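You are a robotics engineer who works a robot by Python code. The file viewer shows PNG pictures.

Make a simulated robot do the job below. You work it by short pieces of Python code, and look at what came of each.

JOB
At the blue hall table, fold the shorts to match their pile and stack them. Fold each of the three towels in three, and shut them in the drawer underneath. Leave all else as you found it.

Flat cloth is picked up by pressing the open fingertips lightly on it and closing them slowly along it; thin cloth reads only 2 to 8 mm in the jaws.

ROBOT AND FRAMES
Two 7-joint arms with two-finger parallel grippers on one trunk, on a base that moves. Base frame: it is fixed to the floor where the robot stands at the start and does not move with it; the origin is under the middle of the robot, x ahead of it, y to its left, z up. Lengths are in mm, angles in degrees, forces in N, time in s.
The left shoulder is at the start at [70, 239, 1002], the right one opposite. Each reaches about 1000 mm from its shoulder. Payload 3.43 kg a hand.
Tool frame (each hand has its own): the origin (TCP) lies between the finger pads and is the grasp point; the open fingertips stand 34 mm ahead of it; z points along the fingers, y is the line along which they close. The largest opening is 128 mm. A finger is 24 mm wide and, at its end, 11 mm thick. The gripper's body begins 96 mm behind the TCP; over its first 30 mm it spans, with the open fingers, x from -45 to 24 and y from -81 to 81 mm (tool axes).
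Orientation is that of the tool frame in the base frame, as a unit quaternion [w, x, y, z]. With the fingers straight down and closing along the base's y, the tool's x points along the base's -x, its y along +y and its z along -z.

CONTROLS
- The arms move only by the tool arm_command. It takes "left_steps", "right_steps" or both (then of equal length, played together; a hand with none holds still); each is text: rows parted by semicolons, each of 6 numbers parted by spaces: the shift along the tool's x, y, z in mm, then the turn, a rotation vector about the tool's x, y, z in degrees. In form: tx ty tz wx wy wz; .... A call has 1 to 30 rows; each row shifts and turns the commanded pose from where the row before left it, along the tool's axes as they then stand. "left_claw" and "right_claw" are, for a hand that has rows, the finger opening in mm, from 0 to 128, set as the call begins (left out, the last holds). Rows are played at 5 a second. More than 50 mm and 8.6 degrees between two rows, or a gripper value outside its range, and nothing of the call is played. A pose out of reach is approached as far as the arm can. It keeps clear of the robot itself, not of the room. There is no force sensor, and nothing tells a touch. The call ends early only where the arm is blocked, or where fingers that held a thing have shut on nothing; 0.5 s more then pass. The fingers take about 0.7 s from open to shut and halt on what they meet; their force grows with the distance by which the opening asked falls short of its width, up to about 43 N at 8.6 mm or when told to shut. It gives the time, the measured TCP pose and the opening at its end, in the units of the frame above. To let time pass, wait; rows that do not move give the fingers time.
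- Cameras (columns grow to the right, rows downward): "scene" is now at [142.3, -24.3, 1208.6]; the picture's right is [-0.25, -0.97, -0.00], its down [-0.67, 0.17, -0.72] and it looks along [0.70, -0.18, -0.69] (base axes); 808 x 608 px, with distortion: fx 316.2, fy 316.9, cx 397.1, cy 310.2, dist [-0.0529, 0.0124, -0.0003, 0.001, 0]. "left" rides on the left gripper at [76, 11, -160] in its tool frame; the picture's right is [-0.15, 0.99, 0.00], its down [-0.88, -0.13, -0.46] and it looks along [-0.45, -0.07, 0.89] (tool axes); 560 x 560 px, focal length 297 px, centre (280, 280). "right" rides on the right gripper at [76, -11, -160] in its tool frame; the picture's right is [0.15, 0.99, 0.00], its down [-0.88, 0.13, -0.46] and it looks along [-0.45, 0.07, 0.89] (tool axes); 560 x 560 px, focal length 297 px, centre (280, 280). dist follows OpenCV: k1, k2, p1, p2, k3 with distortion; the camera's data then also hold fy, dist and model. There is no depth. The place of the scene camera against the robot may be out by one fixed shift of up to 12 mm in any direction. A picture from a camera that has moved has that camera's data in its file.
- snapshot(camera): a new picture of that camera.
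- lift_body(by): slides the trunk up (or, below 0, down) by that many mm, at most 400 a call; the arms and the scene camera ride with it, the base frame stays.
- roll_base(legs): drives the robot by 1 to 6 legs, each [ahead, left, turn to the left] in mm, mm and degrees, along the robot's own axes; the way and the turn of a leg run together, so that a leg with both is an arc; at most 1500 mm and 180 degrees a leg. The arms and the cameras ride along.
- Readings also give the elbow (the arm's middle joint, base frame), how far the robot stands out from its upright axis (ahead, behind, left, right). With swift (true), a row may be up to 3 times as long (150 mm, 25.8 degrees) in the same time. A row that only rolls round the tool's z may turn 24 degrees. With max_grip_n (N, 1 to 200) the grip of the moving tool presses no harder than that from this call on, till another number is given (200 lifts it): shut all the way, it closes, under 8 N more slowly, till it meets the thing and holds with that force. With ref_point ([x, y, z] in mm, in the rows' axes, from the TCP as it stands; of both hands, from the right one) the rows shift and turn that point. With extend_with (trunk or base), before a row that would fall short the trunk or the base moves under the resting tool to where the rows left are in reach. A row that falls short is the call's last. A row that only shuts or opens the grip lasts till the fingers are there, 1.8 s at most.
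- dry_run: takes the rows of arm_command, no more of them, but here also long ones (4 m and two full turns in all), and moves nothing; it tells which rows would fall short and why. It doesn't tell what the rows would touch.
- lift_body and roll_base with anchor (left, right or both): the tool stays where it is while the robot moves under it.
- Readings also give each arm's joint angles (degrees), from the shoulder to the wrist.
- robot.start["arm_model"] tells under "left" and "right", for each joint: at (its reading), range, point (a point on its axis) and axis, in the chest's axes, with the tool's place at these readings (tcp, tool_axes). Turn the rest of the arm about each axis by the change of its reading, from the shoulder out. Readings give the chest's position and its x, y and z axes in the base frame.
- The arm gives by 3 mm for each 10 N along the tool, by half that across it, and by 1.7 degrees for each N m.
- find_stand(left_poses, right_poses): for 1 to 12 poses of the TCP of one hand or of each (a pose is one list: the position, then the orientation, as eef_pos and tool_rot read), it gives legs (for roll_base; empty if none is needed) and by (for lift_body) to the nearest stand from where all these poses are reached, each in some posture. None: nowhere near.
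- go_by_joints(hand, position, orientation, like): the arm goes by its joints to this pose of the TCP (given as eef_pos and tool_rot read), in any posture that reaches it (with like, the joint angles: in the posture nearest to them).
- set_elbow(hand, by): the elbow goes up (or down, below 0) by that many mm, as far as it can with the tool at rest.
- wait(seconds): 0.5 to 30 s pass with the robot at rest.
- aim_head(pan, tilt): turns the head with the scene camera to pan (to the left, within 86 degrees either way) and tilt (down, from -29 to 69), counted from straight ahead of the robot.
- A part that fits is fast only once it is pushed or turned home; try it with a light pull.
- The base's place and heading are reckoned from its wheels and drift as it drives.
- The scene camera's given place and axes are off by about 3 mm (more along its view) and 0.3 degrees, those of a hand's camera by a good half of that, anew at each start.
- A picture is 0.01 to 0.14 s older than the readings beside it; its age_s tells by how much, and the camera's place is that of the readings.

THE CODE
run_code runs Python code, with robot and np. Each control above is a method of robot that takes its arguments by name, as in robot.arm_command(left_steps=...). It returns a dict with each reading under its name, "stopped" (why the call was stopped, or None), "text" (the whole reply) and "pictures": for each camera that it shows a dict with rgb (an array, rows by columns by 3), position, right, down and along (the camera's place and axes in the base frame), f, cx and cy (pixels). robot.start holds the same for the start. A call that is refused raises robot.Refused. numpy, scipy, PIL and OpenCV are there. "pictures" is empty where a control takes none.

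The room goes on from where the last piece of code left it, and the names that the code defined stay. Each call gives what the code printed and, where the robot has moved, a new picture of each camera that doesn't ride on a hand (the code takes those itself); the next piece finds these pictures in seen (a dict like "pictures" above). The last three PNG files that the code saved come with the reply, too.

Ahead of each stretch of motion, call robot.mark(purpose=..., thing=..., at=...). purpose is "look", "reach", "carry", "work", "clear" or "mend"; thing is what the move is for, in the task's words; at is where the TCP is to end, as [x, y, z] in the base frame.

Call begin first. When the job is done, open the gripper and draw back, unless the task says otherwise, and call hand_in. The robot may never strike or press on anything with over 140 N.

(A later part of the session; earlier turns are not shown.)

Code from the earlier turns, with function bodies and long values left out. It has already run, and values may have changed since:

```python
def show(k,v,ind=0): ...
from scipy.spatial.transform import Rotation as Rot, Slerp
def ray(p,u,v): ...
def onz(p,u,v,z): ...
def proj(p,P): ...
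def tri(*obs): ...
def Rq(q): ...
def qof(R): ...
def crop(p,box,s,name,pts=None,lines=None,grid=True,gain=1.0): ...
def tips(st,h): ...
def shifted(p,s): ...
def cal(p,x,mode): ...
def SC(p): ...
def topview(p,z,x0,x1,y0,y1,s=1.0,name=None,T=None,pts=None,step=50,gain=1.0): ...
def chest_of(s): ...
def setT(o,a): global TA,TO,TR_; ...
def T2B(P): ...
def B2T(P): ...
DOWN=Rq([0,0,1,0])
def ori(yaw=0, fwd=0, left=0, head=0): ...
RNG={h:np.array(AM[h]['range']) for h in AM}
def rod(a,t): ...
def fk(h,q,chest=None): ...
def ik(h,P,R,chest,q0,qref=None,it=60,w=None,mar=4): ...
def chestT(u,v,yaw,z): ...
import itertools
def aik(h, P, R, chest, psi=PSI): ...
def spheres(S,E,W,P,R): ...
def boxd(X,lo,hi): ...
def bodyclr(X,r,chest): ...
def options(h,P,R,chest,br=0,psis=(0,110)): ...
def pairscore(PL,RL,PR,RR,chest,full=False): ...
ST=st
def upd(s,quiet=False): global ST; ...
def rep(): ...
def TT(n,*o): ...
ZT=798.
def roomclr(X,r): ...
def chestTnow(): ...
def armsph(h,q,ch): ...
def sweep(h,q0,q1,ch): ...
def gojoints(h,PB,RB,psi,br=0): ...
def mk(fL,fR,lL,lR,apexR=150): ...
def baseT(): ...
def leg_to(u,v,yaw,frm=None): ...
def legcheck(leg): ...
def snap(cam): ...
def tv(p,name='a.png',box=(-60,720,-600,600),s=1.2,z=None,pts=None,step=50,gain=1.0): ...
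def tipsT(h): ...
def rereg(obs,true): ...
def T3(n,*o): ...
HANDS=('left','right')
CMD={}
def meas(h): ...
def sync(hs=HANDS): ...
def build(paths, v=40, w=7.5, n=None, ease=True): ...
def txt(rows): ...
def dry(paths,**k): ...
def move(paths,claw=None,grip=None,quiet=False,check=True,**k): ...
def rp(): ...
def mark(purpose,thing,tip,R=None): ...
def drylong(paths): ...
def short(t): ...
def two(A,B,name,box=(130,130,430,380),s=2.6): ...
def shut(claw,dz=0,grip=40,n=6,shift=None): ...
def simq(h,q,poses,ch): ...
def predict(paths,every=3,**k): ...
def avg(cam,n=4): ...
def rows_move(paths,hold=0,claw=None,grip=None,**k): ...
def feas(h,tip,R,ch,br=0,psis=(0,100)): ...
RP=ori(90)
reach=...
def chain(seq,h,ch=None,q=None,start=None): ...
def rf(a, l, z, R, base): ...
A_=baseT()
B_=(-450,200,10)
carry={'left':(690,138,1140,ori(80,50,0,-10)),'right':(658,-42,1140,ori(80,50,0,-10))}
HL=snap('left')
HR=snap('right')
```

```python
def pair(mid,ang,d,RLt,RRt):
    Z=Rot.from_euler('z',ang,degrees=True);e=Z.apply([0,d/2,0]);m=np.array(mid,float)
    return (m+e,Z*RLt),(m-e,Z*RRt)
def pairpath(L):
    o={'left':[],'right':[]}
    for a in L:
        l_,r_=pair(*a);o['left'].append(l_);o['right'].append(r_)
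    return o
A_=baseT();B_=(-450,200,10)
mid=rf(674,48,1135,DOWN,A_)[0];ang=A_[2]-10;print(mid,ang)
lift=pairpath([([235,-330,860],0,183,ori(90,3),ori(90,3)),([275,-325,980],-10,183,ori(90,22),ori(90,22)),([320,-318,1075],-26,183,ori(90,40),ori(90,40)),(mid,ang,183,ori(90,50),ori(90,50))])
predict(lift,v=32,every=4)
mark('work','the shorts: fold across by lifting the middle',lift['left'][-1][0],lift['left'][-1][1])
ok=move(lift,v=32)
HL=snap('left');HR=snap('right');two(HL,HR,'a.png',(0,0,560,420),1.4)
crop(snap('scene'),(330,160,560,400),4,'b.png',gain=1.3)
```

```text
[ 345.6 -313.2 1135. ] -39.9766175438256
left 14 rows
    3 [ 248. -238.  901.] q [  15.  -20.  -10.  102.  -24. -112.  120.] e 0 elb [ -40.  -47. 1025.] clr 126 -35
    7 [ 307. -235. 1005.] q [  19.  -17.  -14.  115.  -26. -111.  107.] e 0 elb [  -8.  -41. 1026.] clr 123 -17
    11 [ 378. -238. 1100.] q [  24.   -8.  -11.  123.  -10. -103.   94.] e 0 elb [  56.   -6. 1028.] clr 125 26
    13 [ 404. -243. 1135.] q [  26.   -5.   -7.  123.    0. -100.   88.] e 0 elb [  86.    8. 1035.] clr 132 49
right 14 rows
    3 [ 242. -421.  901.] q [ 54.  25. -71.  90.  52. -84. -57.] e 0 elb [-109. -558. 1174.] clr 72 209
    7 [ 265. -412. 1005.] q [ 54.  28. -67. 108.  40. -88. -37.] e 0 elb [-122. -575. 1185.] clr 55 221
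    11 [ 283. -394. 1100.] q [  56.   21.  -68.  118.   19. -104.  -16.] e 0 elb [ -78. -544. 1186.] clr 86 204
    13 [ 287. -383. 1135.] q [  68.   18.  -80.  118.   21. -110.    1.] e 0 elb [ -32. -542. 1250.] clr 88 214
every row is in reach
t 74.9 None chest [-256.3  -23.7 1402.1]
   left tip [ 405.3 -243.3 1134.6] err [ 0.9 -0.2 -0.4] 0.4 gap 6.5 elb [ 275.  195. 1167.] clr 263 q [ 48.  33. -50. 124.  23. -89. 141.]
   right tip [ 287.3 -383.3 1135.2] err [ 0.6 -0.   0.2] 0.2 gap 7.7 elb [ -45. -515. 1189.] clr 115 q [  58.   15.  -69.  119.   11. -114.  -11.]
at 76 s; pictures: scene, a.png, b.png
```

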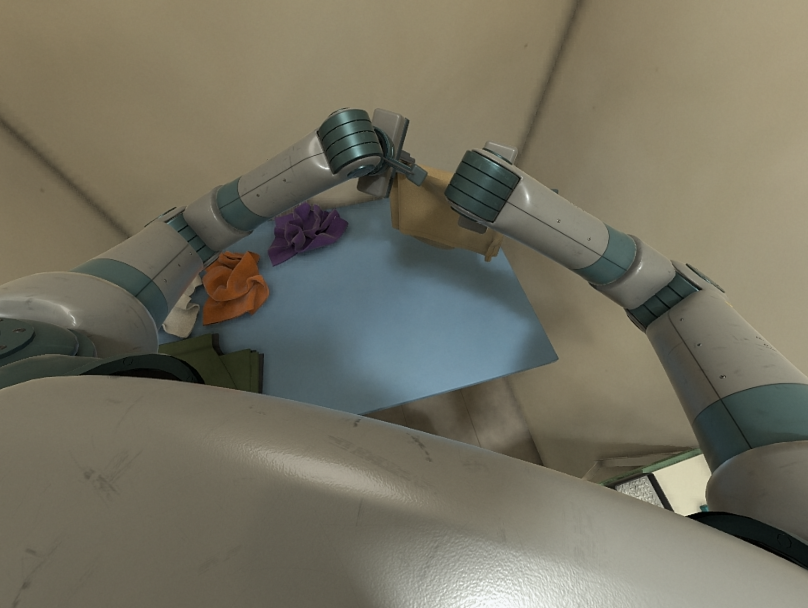

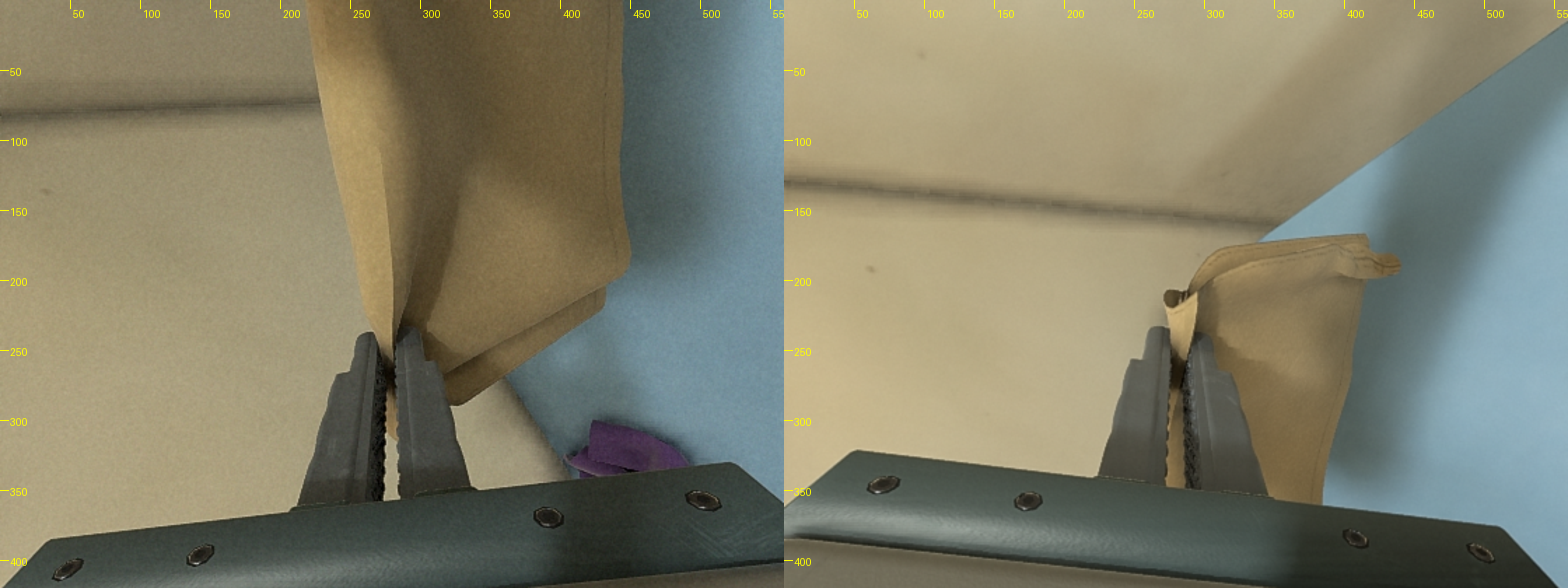

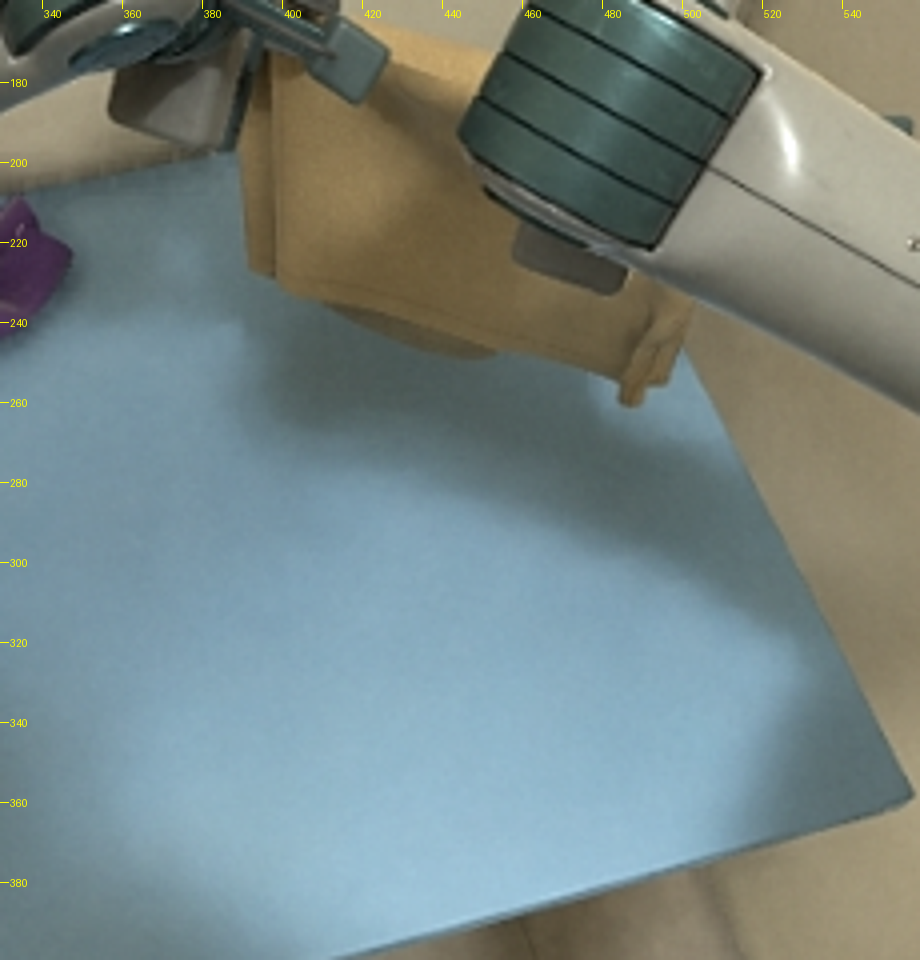

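```python
mark('carry','the folded shorts to their pile',[206,455,1135],ori(90,50))
upd(robot.set_elbow(hand='left',by=-135),True);rp()
leg=leg_to(*B_);print(leg);legcheck(leg)
def legtips(leg):
    u0,v0,y0=baseT();o=[]
    for t in np.linspace(0,1,7):
        th=np.radians(leg[2])*t+1e-9;V=np.array([[np.sin(th),-(1-np.cos(th))],[1-np.cos(th),np.sin(th)]])/th
        d=Rot.from_euler('z',y0,degrees=True).apply([*(V@np.array(leg[:2])*t),0]);Z=Rot.from_euler('z',leg[2]*t,degrees=True)
        print('  ',[(Z.apply(meas(h)[0]-[u0,v0,0])+[u0,v0,0]+d).round() for h in HANDS])
legtips(leg)
```

```text
t 78.1 None chest [-256.6  -23.8 1402.4]
   left tip [ 405.2 -243.2 1134.1] err [ 0.9 -0.2 -0.9] 0.4 gap 6.5 elb [ 121.   50. 1038.] clr 134 q [  28.    3.  -14.  124.    4. -100.   98.]
   right tip [ 287.2 -383.5 1134.9] err [ 0.5 -0.2 -0.1] 0.2 gap 7.7 elb [ -45. -515. 1189.] clr 115 q [  58.   15.  -69.  119.   11. -114.  -11.]
[-227.3, 185.9, 39.98]
   [-262.3  -18. ] [136, 120]
   [-282.2   26.7] [136, 192]
   [-307.2   68.7] [136, 269]
   [-336.9  107.6] [136, 288]
   [-370.9  142.7] [115, 288]
   [-408.8  173.7] [49, 288]
   [-450.  200.] [-3, 237]
   [array([ 405., -243., 1134.]), array([ 287., -384., 1135.])]
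   [array([ 407., -120., 1134.]), array([ 306., -273., 1135.])]
   [array([ 394.,    3., 1134.]), array([ 312., -160., 1135.])]
   [array([ 367.,  124., 1134.]), array([ 304.,  -48., 1135.])]
   [array([ 327.,  241., 1134.]), array([ 284.,   63., 1135.])]
   [array([ 273.,  352., 1134.]), array([ 251.,  170., 1135.])]
   [array([ 206.,  456., 1134.]), array([ 206.,  273., 1135.])]
at 78 s; pictures: scene
```

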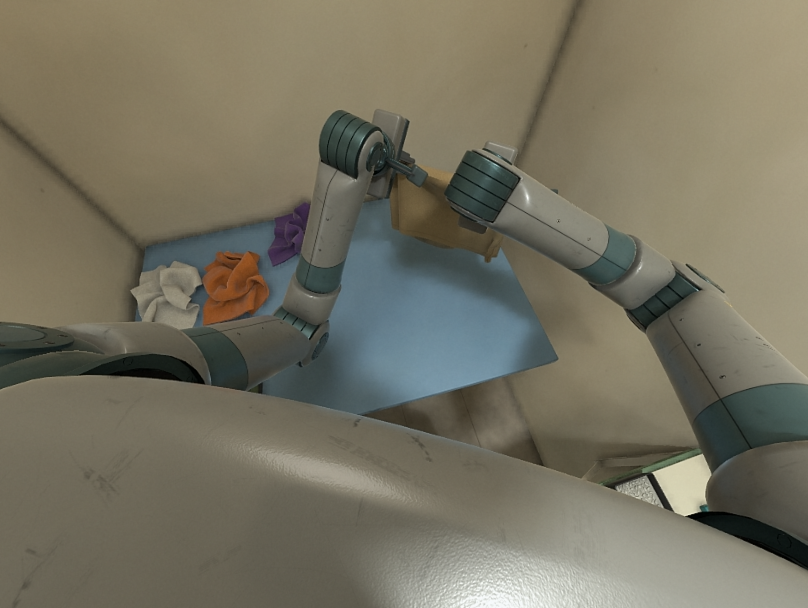

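```python
def chainq(seq,h,ch,q,start):
    save=dict(CMD);CMD[h]=(np.array(start[0],float),start[1]);o=build({h:seq},v=45);CMD.update(save)
    Q=simq(h,q,o[h][1],ch);XX=[armsph(h,x,ch) for x,e in Q]+[armsph(h,q,ch)]
    mar=min(np.minimum(x-RNG[h][:,0],RNG[h][:,1]-x).min() for x,e in Q)
    return round(max(e for x,e in Q)),round(min(roomclr(*x) for x in XX)),round(min(bodyclr(*x,ch) for x in XX)),round(mar)
def rel_pose(h,base):
    u0,v0,y0=baseT();p,R=CMD[h];Z=Rot.from_euler('z',base[2]-y0,degrees=True)
    return Z.apply(p-[u0,v0,0])+[base[0],base[1],0],Z*R
for B in itertools.product((-430,-480,-530),(90,130,170),(10,18)):
    out=[]
    for h,vv in(('left',452),('right',269)):
        st_=rel_pose(h,B)
        out.append((st_[0][:2].round(),chainq([([300,vv,1090],ori(90,50)),([170,vv,950],ori(90,50)),([50,vv,850],ori(90,50))],h,chestT(*B,1402),ST[h+'_joint angles'],st_)))
    print(B,out)
```

```text
(-430, 90, 10) [(array([225., 346.]), (0, 47, 82, 19)), (array([225., 163.]), (0, 163, 65, 5))]
(-430, 90, 18) [(array([183., 435.]), (0, 52, 80, 20)), (array([209., 253.]), (0, 149, 84, 6))]
(-430, 130, 10) [(array([225., 386.]), (0, 30, 82, 19)), (array([225., 203.]), (0, 158, 81, 6))]
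(-430, 130, 18) [(array([183., 475.]), (0, 34, 64, 19)), (array([209., 293.]), (0, 146, 100, 6))]
(-430, 170, 10) [(array([225., 426.]), (0, 13, 68, 20)), (array([225., 243.]), (0, 156, 88, 7))]
(-430, 170, 18) [(array([183., 515.]), (0, 5, 49, 19)), (array([209., 333.]), (0, 145, 88, 5))]
(-480, 90, 10) [(array([175., 346.]), (0, 53, 82, 19)), (array([175., 163.]), (0, 187, 77, 6))]
(-480, 90, 18) [(array([133., 435.]), (0, 58, 76, 19)), (array([159., 253.]), (0, 171, 97, 6))]
(-480, 130, 10) [(array([175., 386.]), (0, 34, 81, 19)), (array([175., 203.]), (0, 182, 92, 6))]
(-480, 130, 18) [(array([133., 475.]), (0, 41, 62, 19)), (array([159., 293.]), (0, 167, 113, 6))]
(-480, 170, 10) [(array([175., 426.]), (0, 17, 66, 19)), (array([175., 243.]), (0, 181, 110, 7))]
(-480, 170, 18) [(array([133., 515.]), (0, 15, 47, 19)), (array([159., 333.]), (0, 168, 120, 6))]
(-530, 90, 10) [(array([125., 346.]), (0, 58, 82, 19)), (array([125., 163.]), (0, 193, 87, 6))]
(-530, 90, 18) [(array([ 83., 435.]), (0, 58, 74, 19)), (array([109., 253.]), (0, 193, 108, 6))]
(-530, 130, 10) [(array([125., 386.]), (0, 42, 78, 19)), (array([125., 203.]), (0, 193, 101, 6))]
(-530, 130, 18) [(array([ 83., 475.]), (0, 49, 59, 19)), (array([109., 293.]), (0, 193, 123, 6))]
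(-530, 170, 10) [(array([125., 426.]), (0, 24, 63, 19)), (array([125., 243.]), (0, 193, 117, 6))]
(-530, 170, 18) [(array([ 83., 515.]), (0, 15, 44, 17)), (array([109., 333.]), (0, 193, 141, 6))]
at 78 s; pictures: none, as the robot has not moved
```

```python
B_=(-480,80,14);leg=leg_to(*B_);print(leg);legcheck(leg)
upd(robot.roll_base(legs=[leg]),True);sync();rp()
upd(robot.aim_head(pan=0,tilt=55),True)
S=snap('scene');tv(S,'a.png')
HL=snap('left');HR=snap('right');two(HL,HR,'b.png',(0,0,560,420),1.4)
```

```text
[-235.0, 68.5, 43.98]
   [-262.3  -18. ] [136, 120]
   [-292.3    9.6] [136, 178]
   [-325.6   33.1] [136, 241]
   [-361.6   52.2] [138, 288]
   [-399.8   66.5] [159, 288]
   [-439.5   75.8] [131, 288]
   [-480.   80.] [112, 288]
t 81.6 None chest [-475.5   81.3 1402.4]
   left tip [ 161.6  365.  1133.8] err [0. 0. 0.] 0.0 gap 6.5 elb [-248.  392. 1038.] clr 112 q [  28.    3.  -14.  124.    5. -100.   98.]
   right tip [ 169.   182.  1134.8] err [0. 0. 0.] 0.0 gap 7.7 elb [  11. -139. 1189.] clr 286 q [  58.   15.  -69.  119.   11. -114.  -10.]
at 84 s; pictures: scene, a.png, b.png
```

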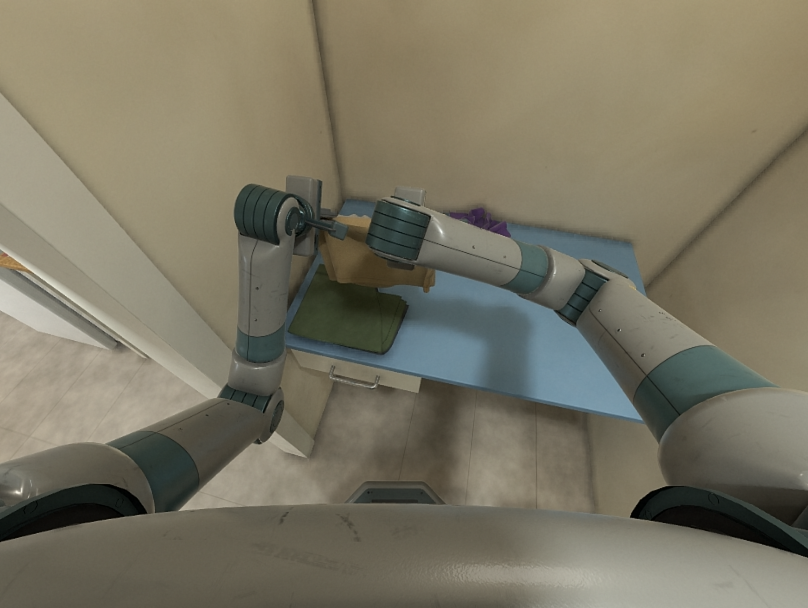

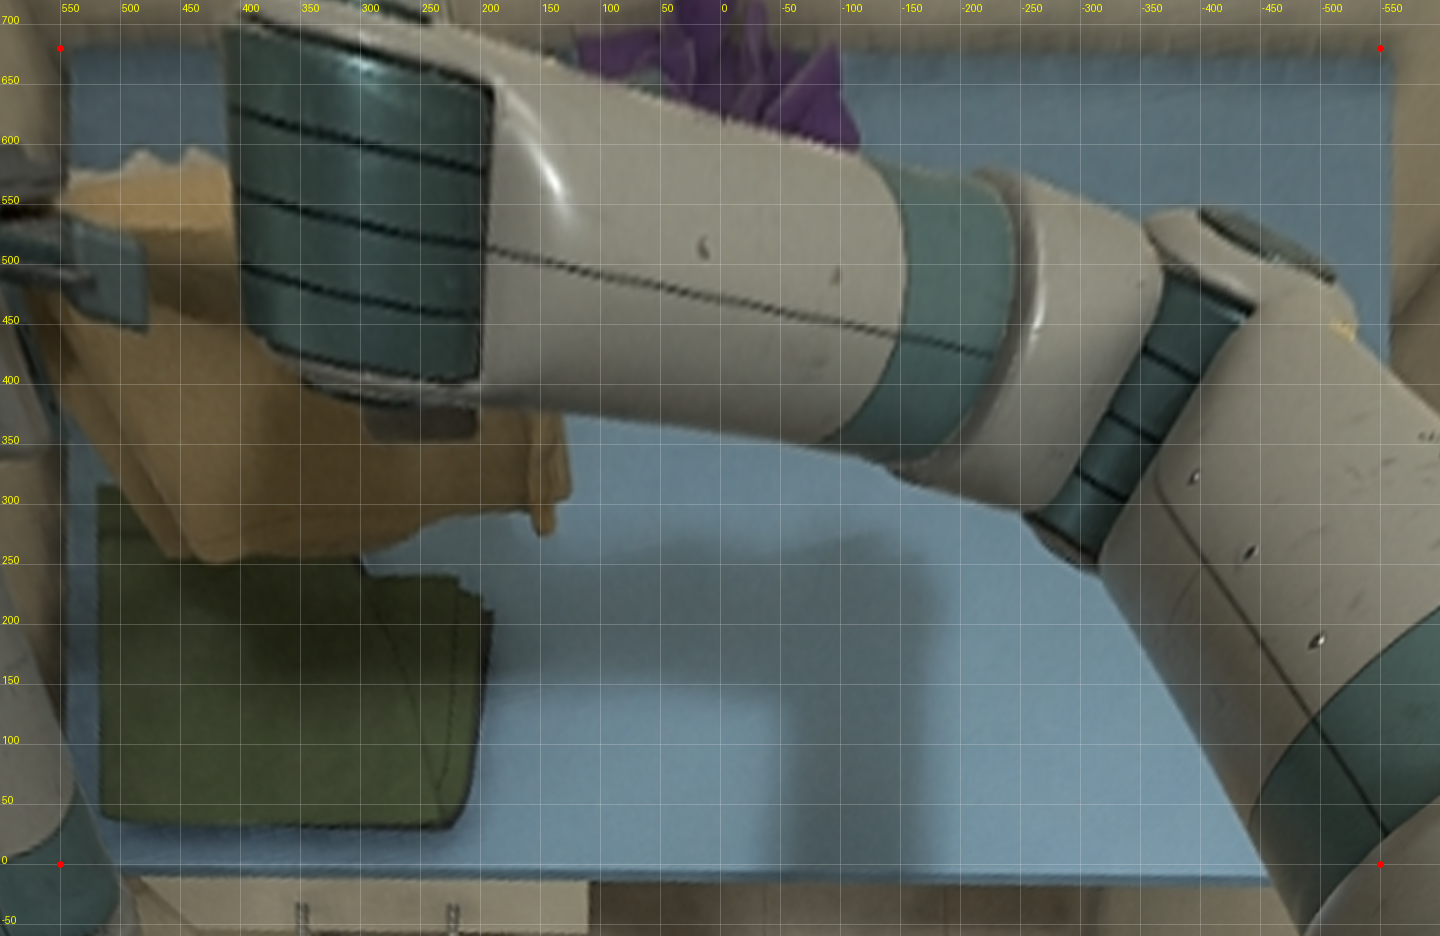

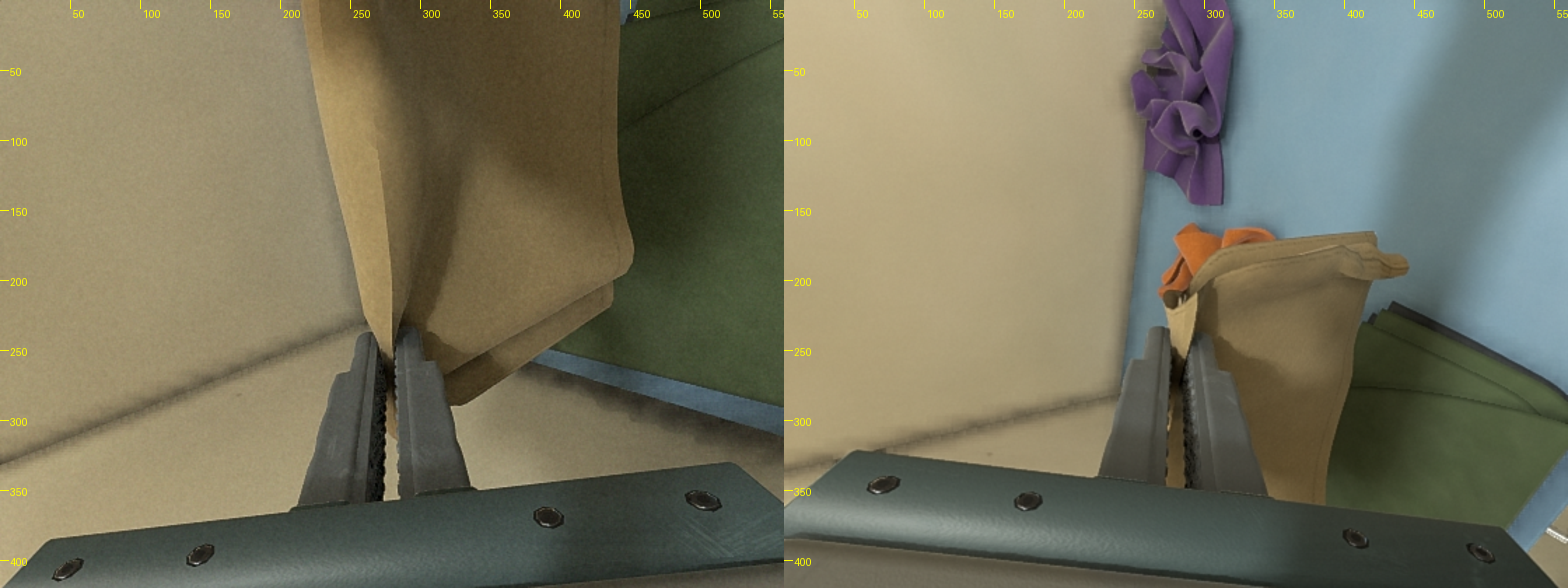

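```python
rereg([(681,542),(673,-559),(-2,546),(-10,-555)],[(680,550),(680,-550),(0,550),(0,-550)]);sync();rp()
Rp=ori(90,50)
lay1=pairpath([([260,335,1120],0,183,Rp,Rp),([294,361,1085],0,183,Rp,Rp)])
predict(lay1,v=34,every=3)
mark('carry','the folded shorts onto their pile',[50,453,846],Rp)
ok=move(lay1,v=30)
S=snap('scene');crop(S,(250,160,480,390),4.5,'a.png',gain=1.4)
HL=snap('left');HR=snap('right');two(HL,HR,'b.png',(0,0,560,420),1.4)
```

```text
T [ 622.7 -486.5] -5.617307387781841
t 82.8 None chest [-472.    82.3 1402.4]
   left tip [ 163.4  370.1 1133.8] err [0. 0. 0.] 0.0 gap 6.5 elb [-246.  394. 1037.] clr 109 q [  28.    3.  -14.  124.    5. -100.   98.]
   right tip [ 171.7  187.4 1135.3] err [0. 0. 0.] 0.0 gap 7.7 elb [  17. -135. 1189.] clr 286 q [  58.   15.  -69.  119.   11. -114.  -10.]
left 6 rows
    2 [ 239.  413. 1126.] q [ 34.   5. -10. 108.  11. -89.  93.] e 0 elb [-211.  421. 1064.] clr 75 111
    5 [ 294.  452. 1085.] q [ 36.   7.  -9.  93.  14. -78.  89.] e 0 elb [-199.  437. 1079.] clr 57 126
right 6 rows
    2 [ 240.  230. 1126.] q [  61.   11.  -69.  101.   11. -104.  -13.] e 0 elb [  25.  -98. 1205.] clr 283 185
    5 [ 294.  270. 1085.] q [ 61.   5. -70.  84.   9. -93. -13.] e 0 elb [  20.  -58. 1206.] clr 241 173
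every row is in reach
t 87.7 None chest [-471.1   83.1 1401.9]
   left tip [ 293.7  451.3 1085.7] err [-0.3 -1.2  0.7] 0.3 gap 6.5 elb [-202.  436. 1078.] clr 57 q [ 36.   7.  -9.  94.  14. -78.  89.]
   right tip [ 294.4  268.8 1085.5] err [ 0.4 -0.7  0.5] 0.4 gap 7.7 elb [  17.  -59. 1205.] clr 239 q [ 61.   5. -70.  85.   9. -94. -13.]
at 88 s; pictures: scene, a.png, b.png
```

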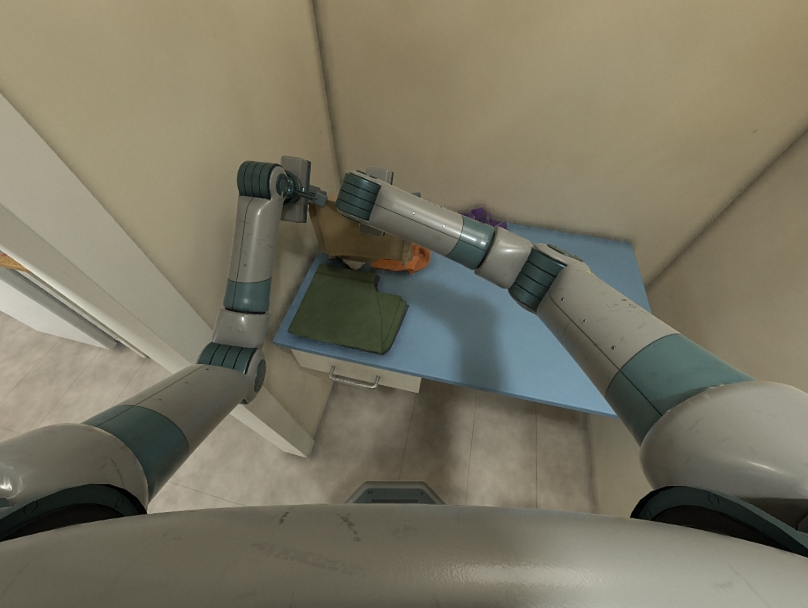

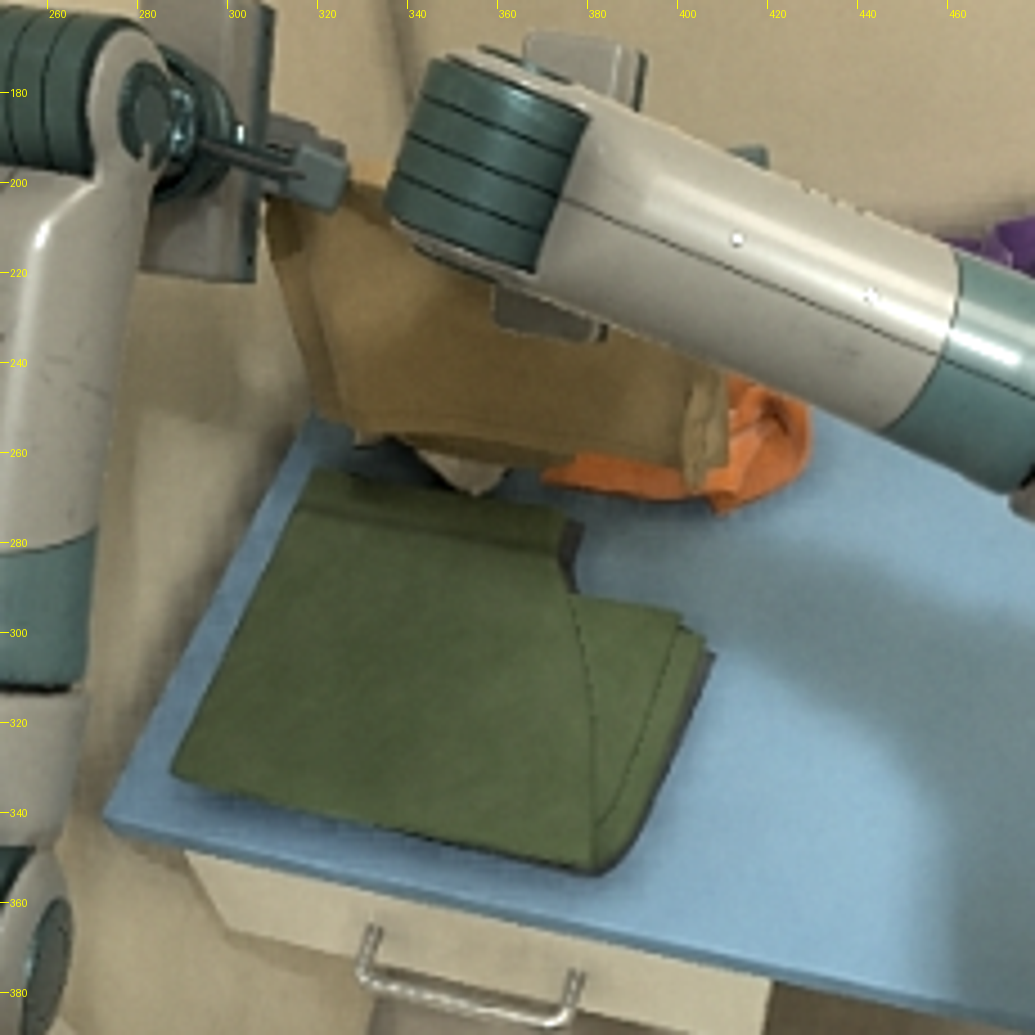

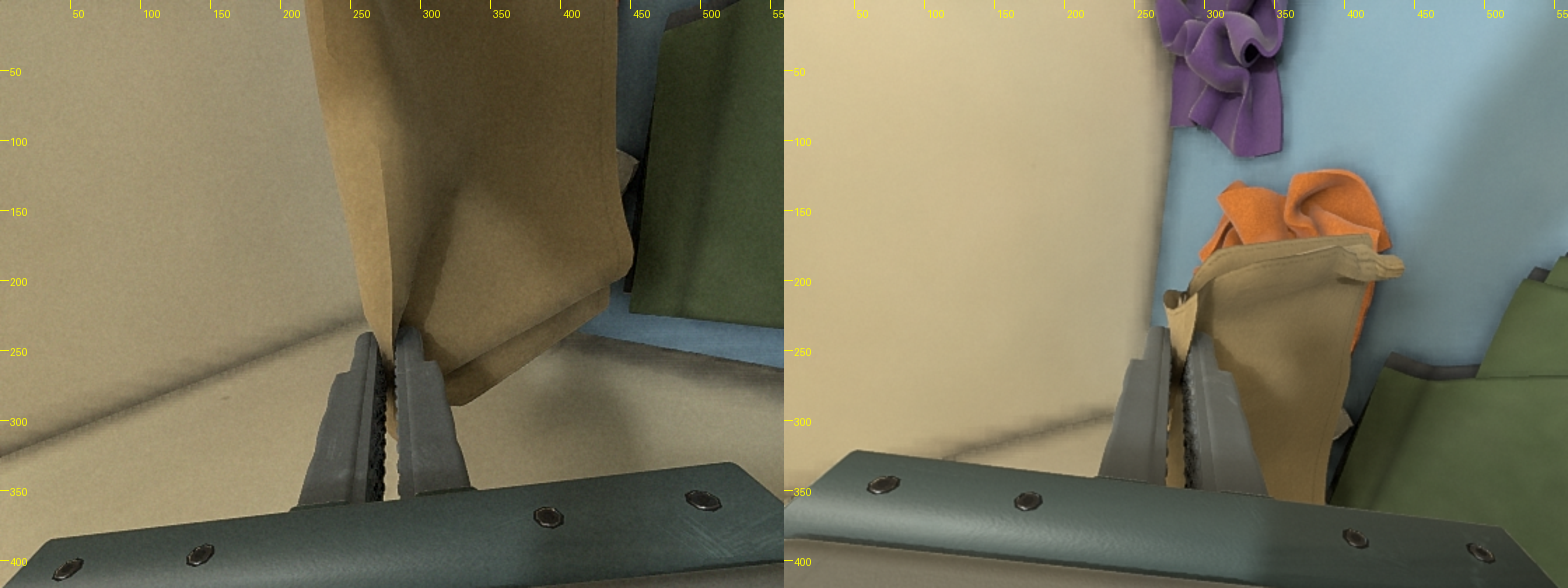

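```python
T3('hem right',(HR,415,166.5),(S,410.5,263))
T3('hem curl',(HR,440,190),(S,404,268))
T3('hem left outer',(HL,436,219),(S,319.5,251.5))
T3('hem left inner',(HL,449,192),(S,327,255.5))
T3('pile waist L',(HL,451,224.5),(S,319,263.5))
T3('pile waist R',(HL,475,30),(S,375,272.5),(HR,436,261))
T3('pile hem1',(HR,526,199),(S,400.5,295.5))
print('waistband bottom',[B2T(onz(S,375,262,z)) for z in(840,855,870)])
print('pile front',B2T(onz(S,287.5,330.5,826)),B2T(onz(S,381,351.5,826)))
```

```text
hem right [330.5 212.4 859.1] [2.2, 2.2]
hem curl [286.4 226.6 879.2] [0.1, 0.1]
hem left outer [268.2 481.1 908.9] [2.2, 2.2]
hem left inner [259.5 454.5 906.9] [2.0, 2.0]
pile waist L [284.6 508.7 833.5] [1.5, 1.5]
pile waist R [284.7 319.6 829.5] [4.8, 5.2, 7.3]
pile hem1 [222.7 221.9 826. ] [0.4, 0.4]
waistband bottom [array([326.2, 329.7, 840. ]), array([312.5, 325.1, 855. ]), array([298.8, 320.6, 870. ])]
pile front [ 29.6 505.2 826. ] [ 26.  232.2 826. ]
at 88 s; pictures: none, as the robot has not moved
```

```python
lay2=pairpath([([u,362,z],0,183,ori(90,f),ori(90,f)) for u,z,f in((280,1066,50),(255,1012,50),(198,962,50),(124,902,52),(54,852,54))])
predict(lay2,v=26,every=4)
ok=move(lay2,v=26)
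S=snap('scene');crop(S,(230,200,460,400),4.5,'a.png',gain=1.4)
HL=snap('left');HR=snap('right');two(HL,HR,'b.png',(0,0,560,420),1.4)
```

```text
left 15 rows
    3 [ 254.  454. 1011.] q [ 27.   8.  -8.  96.  14. -71.  88.] e 0 elb [-257.  434. 1037.] clr 57 104
    7 [180. 454. 947.] q [ 14.  10.  -7. 103.  15. -66.  87.] e 0 elb [-344.  431. 1000.] clr 57 91
    11 [104. 454. 887.] q [  1.  12.  -6. 108.  16. -55.  86.] e 0 elb [-441.  425.  983.] clr 57 100
    14 [ 54. 454. 852.] q [ -7.  13.  -5. 109.  17. -46.  84.] e 0 elb [-500.  421.  983.] clr 57 107
right 15 rows
    3 [ 254.  270. 1011.] q [ 55.   5. -74.  85.   4. -91.  -8.] e 0 elb [  -5.  -63. 1160.] clr 240 155
    7 [180. 270. 947.] q [ 47.   5. -79.  90.  -3. -94.  -2.] e 0 elb [ -41.  -68. 1115.] clr 215 130
    11 [104. 270. 887.] q [ 40.   3. -86.  91. -13. -97.   5.] e 0 elb [ -85.  -66. 1074.] clr 185 99
    14 [ 54. 270. 852.] q [ 35.   2. -90.  89. -18. -98.   9.] e 0 elb [-116.  -62. 1051.] clr 177 76
every row is in reach
t 93.4 None chest [-474.    82.9 1402.4]
   left tip [ 53.9 452.7 853.2] err [-0.1 -0.8  1.2] 0.3 gap 6.5 elb [-503.  413.  983.] clr 58 q [ -7.  12.  -4. 109.  17. -46.  83.]
   right tip [ 54.8 269.7 851.8] err [ 0.8 -0.8 -0.2] 0.2 gap 7.7 elb [-118.  -63. 1053.] clr 179 q [ 35.   2. -90.  89. -18. -98.   9.]
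at 93 s; pictures: scene, a.png, b.png
```

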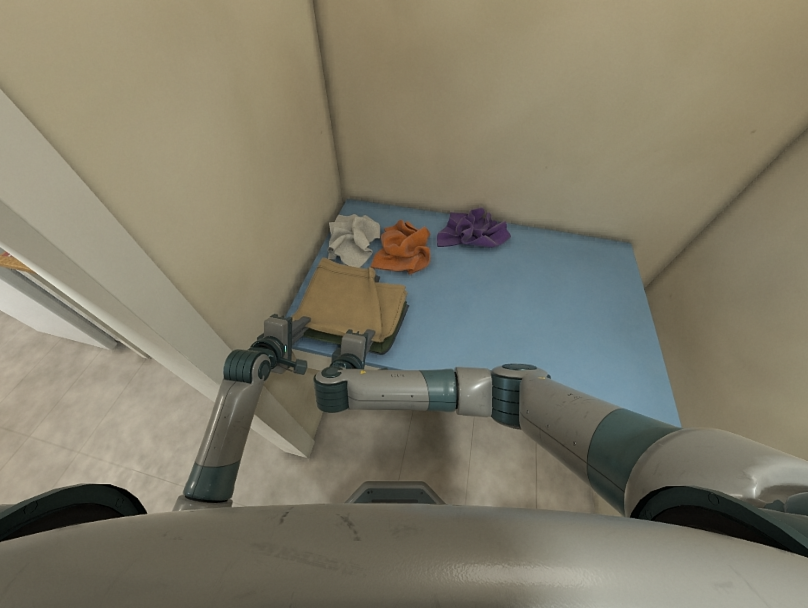

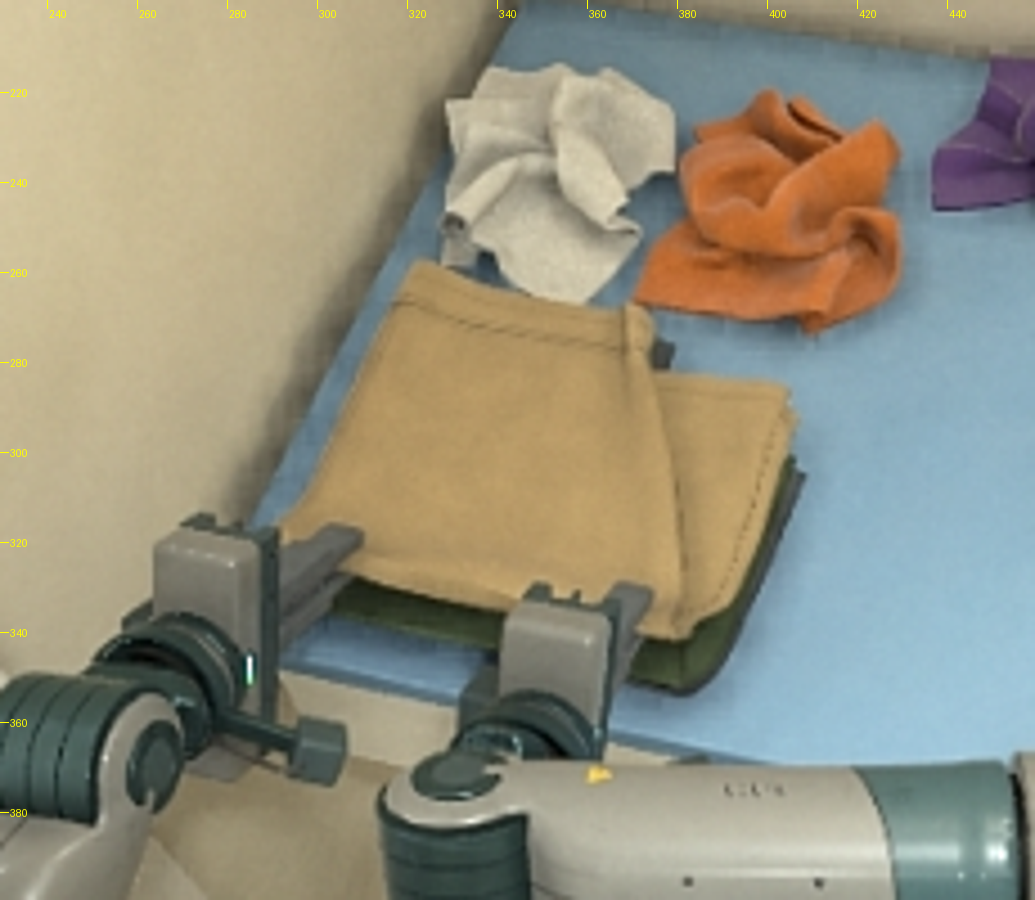

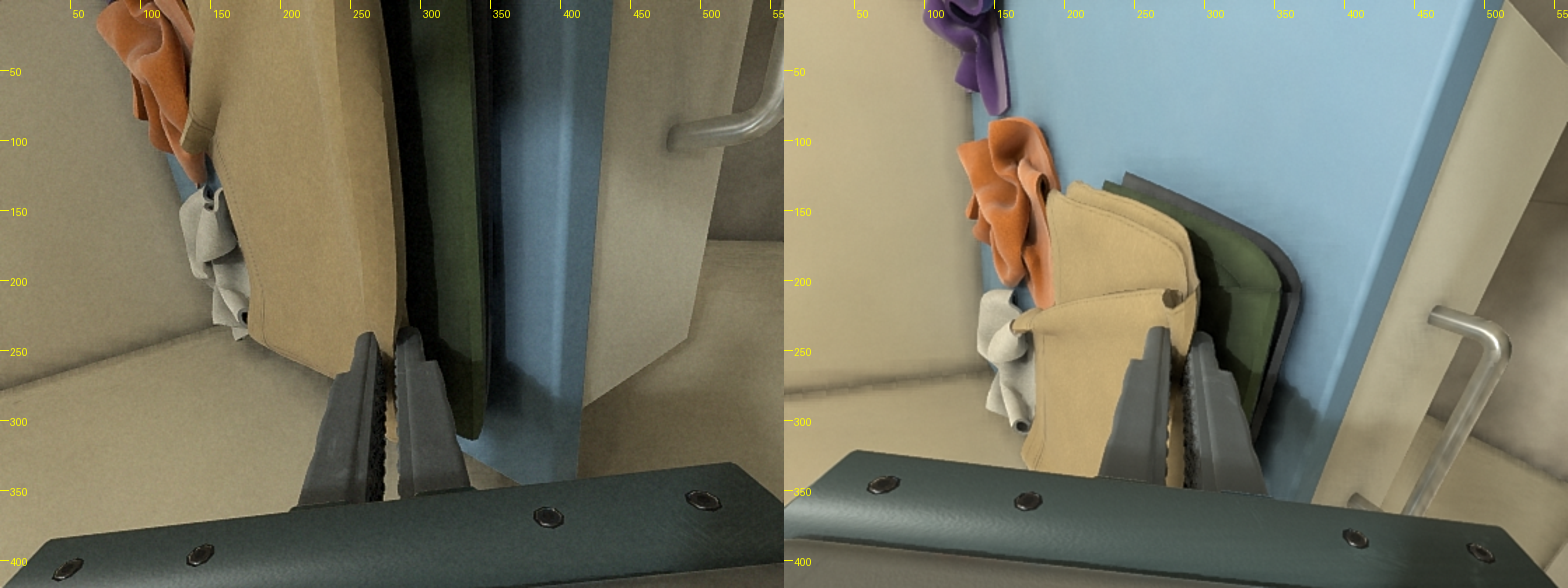

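```python
Rp=ori(90,54)
rel=pairpath([([u,362,z],0,183,Rp,Rp) for u,z in((50,854),(30,860),(0,878),(-25,910))])
mark('clear','the folded shorts',rel['left'][-1][0],Rp)
ok=rows_move(rel,hold=2,claw={'left':24,'right':24},v=20)
S=snap('scene');crop(S,(230,200,460,400),4.5,'a.png',gain=1.4)
HL=snap('left');HR=snap('right');two(HL,HR,'b.png',(0,0,560,420),1.4)
```

```text
t 96.4 None chest [-475.3   83.1 1402.4]
   left tip [-25.5 453.5 910.4] err [-0.5  0.   0.4] 0.3 gap 24.5 elb [-575.  426.  999.] clr 62 q [-17.  16.  -0. 126.  19. -53.  86.]
   right tip [-24.3 269.8 909.9] err [ 0.7 -0.7 -0.1] 0.2 gap 24.7 elb [-134.  -50. 1045.] clr 181 q [  34.   -0.  -93.  102.  -21. -113.    6.]
at 96 s; pictures: scene, a.png, b.png
```

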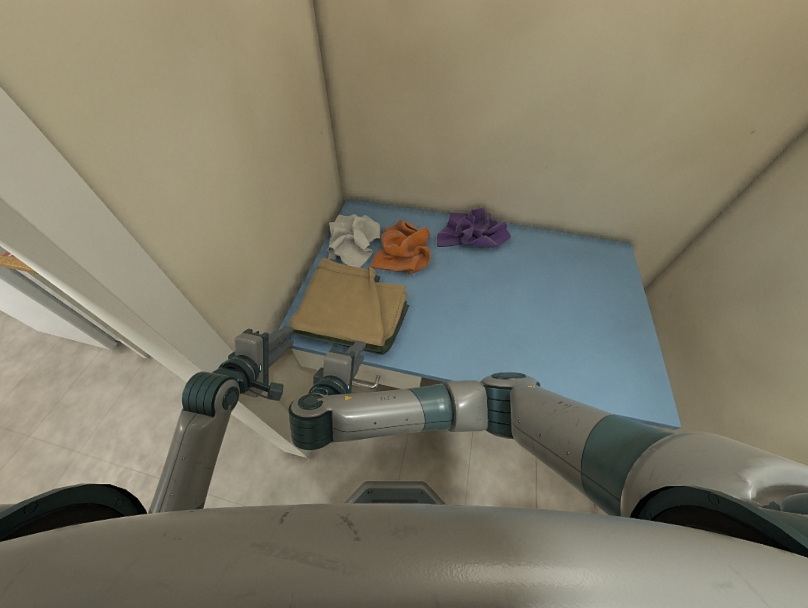

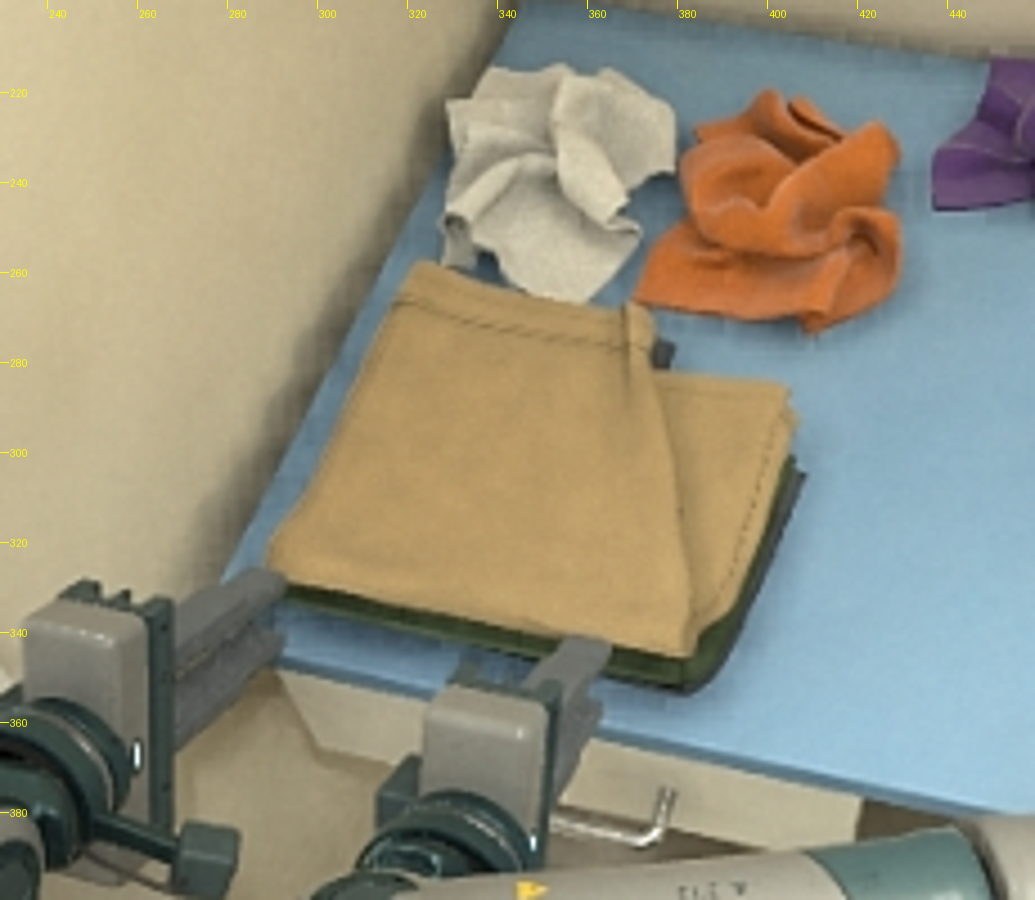

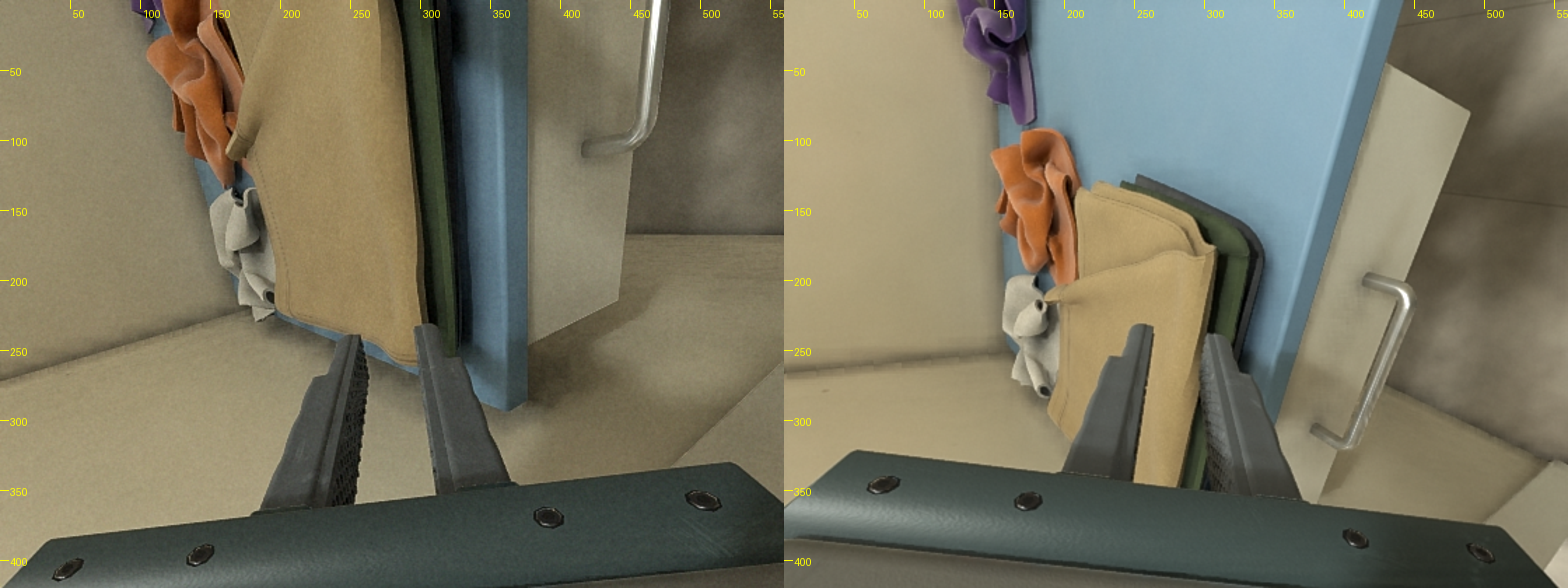

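```python
b=baseT();print(b)
def RF(a,l,z,R=None): return rf(a,l,z,ori() if R is None else R,b)
for z in(600,700):
    for a in(100,0,-100):
        t=drylong({'right':[RF(450,-350,900,ori(0,20)),RF(a,-400,z,ori(180 if False else 0)),RF(a,0,z)]})
        print('side z',z,'a',a,short(t)[:170])
    t=drylong({'right':[RF(450,-250,900,ori(0,20)),RF(400,-60,z+50,ori(0,-30)),RF(0,-60,z+50,ori(0,-30))]})
    print('front z',z,short(t)[:170])
```

```text
(np.float64(-478.9605480500292), np.float64(79.69377412595765), np.float64(13.017307387781841))
side z 600 a 100 every row is in reach
side z 600 a 0 right hand would fall short: row 3 (row 3: the arm would meet the robot's body; short by 124.0 mm and 0.0 degrees; no clear posture reaches the last pose from here; it do
side z 600 a -100 right hand would fall short: row 3 (row 3: the arm would meet the robot's body; short by 186.0 mm and 0.0 degrees; no clear posture reaches the last pose from here; it do
front z 600 every row is in reach
side z 700 a 100 every row is in reach
side z 700 a 0 right hand would fall short: row 3 (row 3: the arm would meet the robot's body; short by 124.0 mm and 0.0 degrees; no clear posture reaches the last pose from here; it do
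side z 700 a -100 right hand would fall short: row 3 (row 3: the arm would meet the robot's body; short by 186.0 mm and 0.0 degrees; no clear posture reaches the last pose from here; it do
front z 700 every row is in reach
at 96 s; pictures: scene
```

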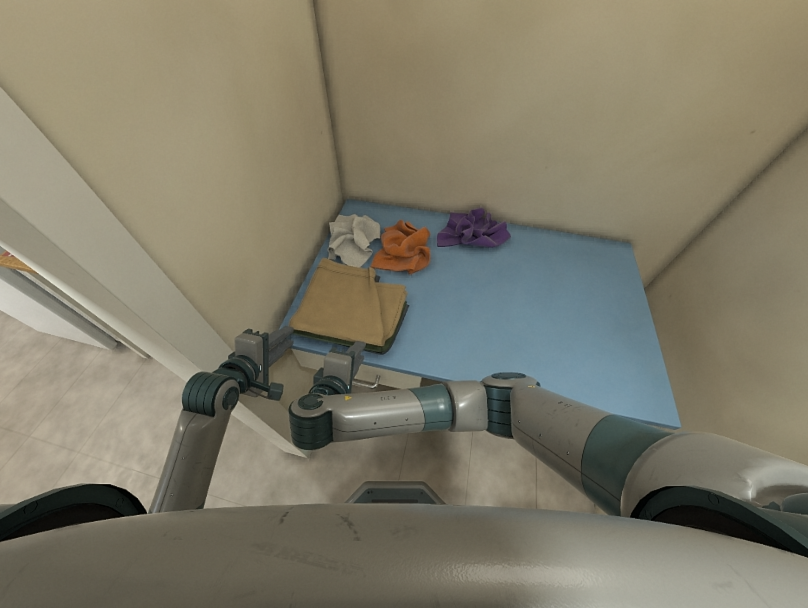

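```python
go={'left':[([90,410,970],ori(50,45)),([300,340,965],ori(0,32))],'right':[([90,180,970],ori(50,45)),([300,110,965],ori(10,38,0,10))]}
predict(go,v=40,every=4)
```

```text
left 14 rows
    3 [ 40. 428. 958.] q [ -0.  22. -12. 126.  15. -71.  77.] e 0 elb [-467.  485. 1001.] clr 68 148
    7 [133. 395. 970.] q [ 20.  23. -28. 113.  17. -79.  60.] e 0 elb [-335.  515. 1036.] clr 56 154
    11 [250. 356. 968.] q [ 41.  16. -41.  88.  24. -78.  37.] e 0 elb [-201.  495. 1104.] clr 1 164
    13 [300. 340. 965.] q [ 49.  12. -46.  73.  26. -75.  26.] e 0 elb [-152.  468. 1140.] clr 25 166
right 14 rows
    3 [ 40. 211. 958.] q [  30.    7.  -74.  114.  -19. -111.   12.] e 0 elb [-135. -108. 1037.] clr 173 84
    7 [133. 160. 970.] q [  28.   12.  -54.  113.   -9. -101.   24.] e 0 elb [-130. -148. 1039.] clr 169 107
    11 [250. 121. 968.] q [ 31.  12. -37. 100.   2. -88.  32.] e 0 elb [-107. -153. 1055.] clr 176 122
    13 [300. 110. 965.] q [ 33.  11. -31.  92.   6. -83.  34.] e 0 elb [ -91. -144. 1066.] clr 180 127
every row is in reach
at 96 s; pictures: scene
```

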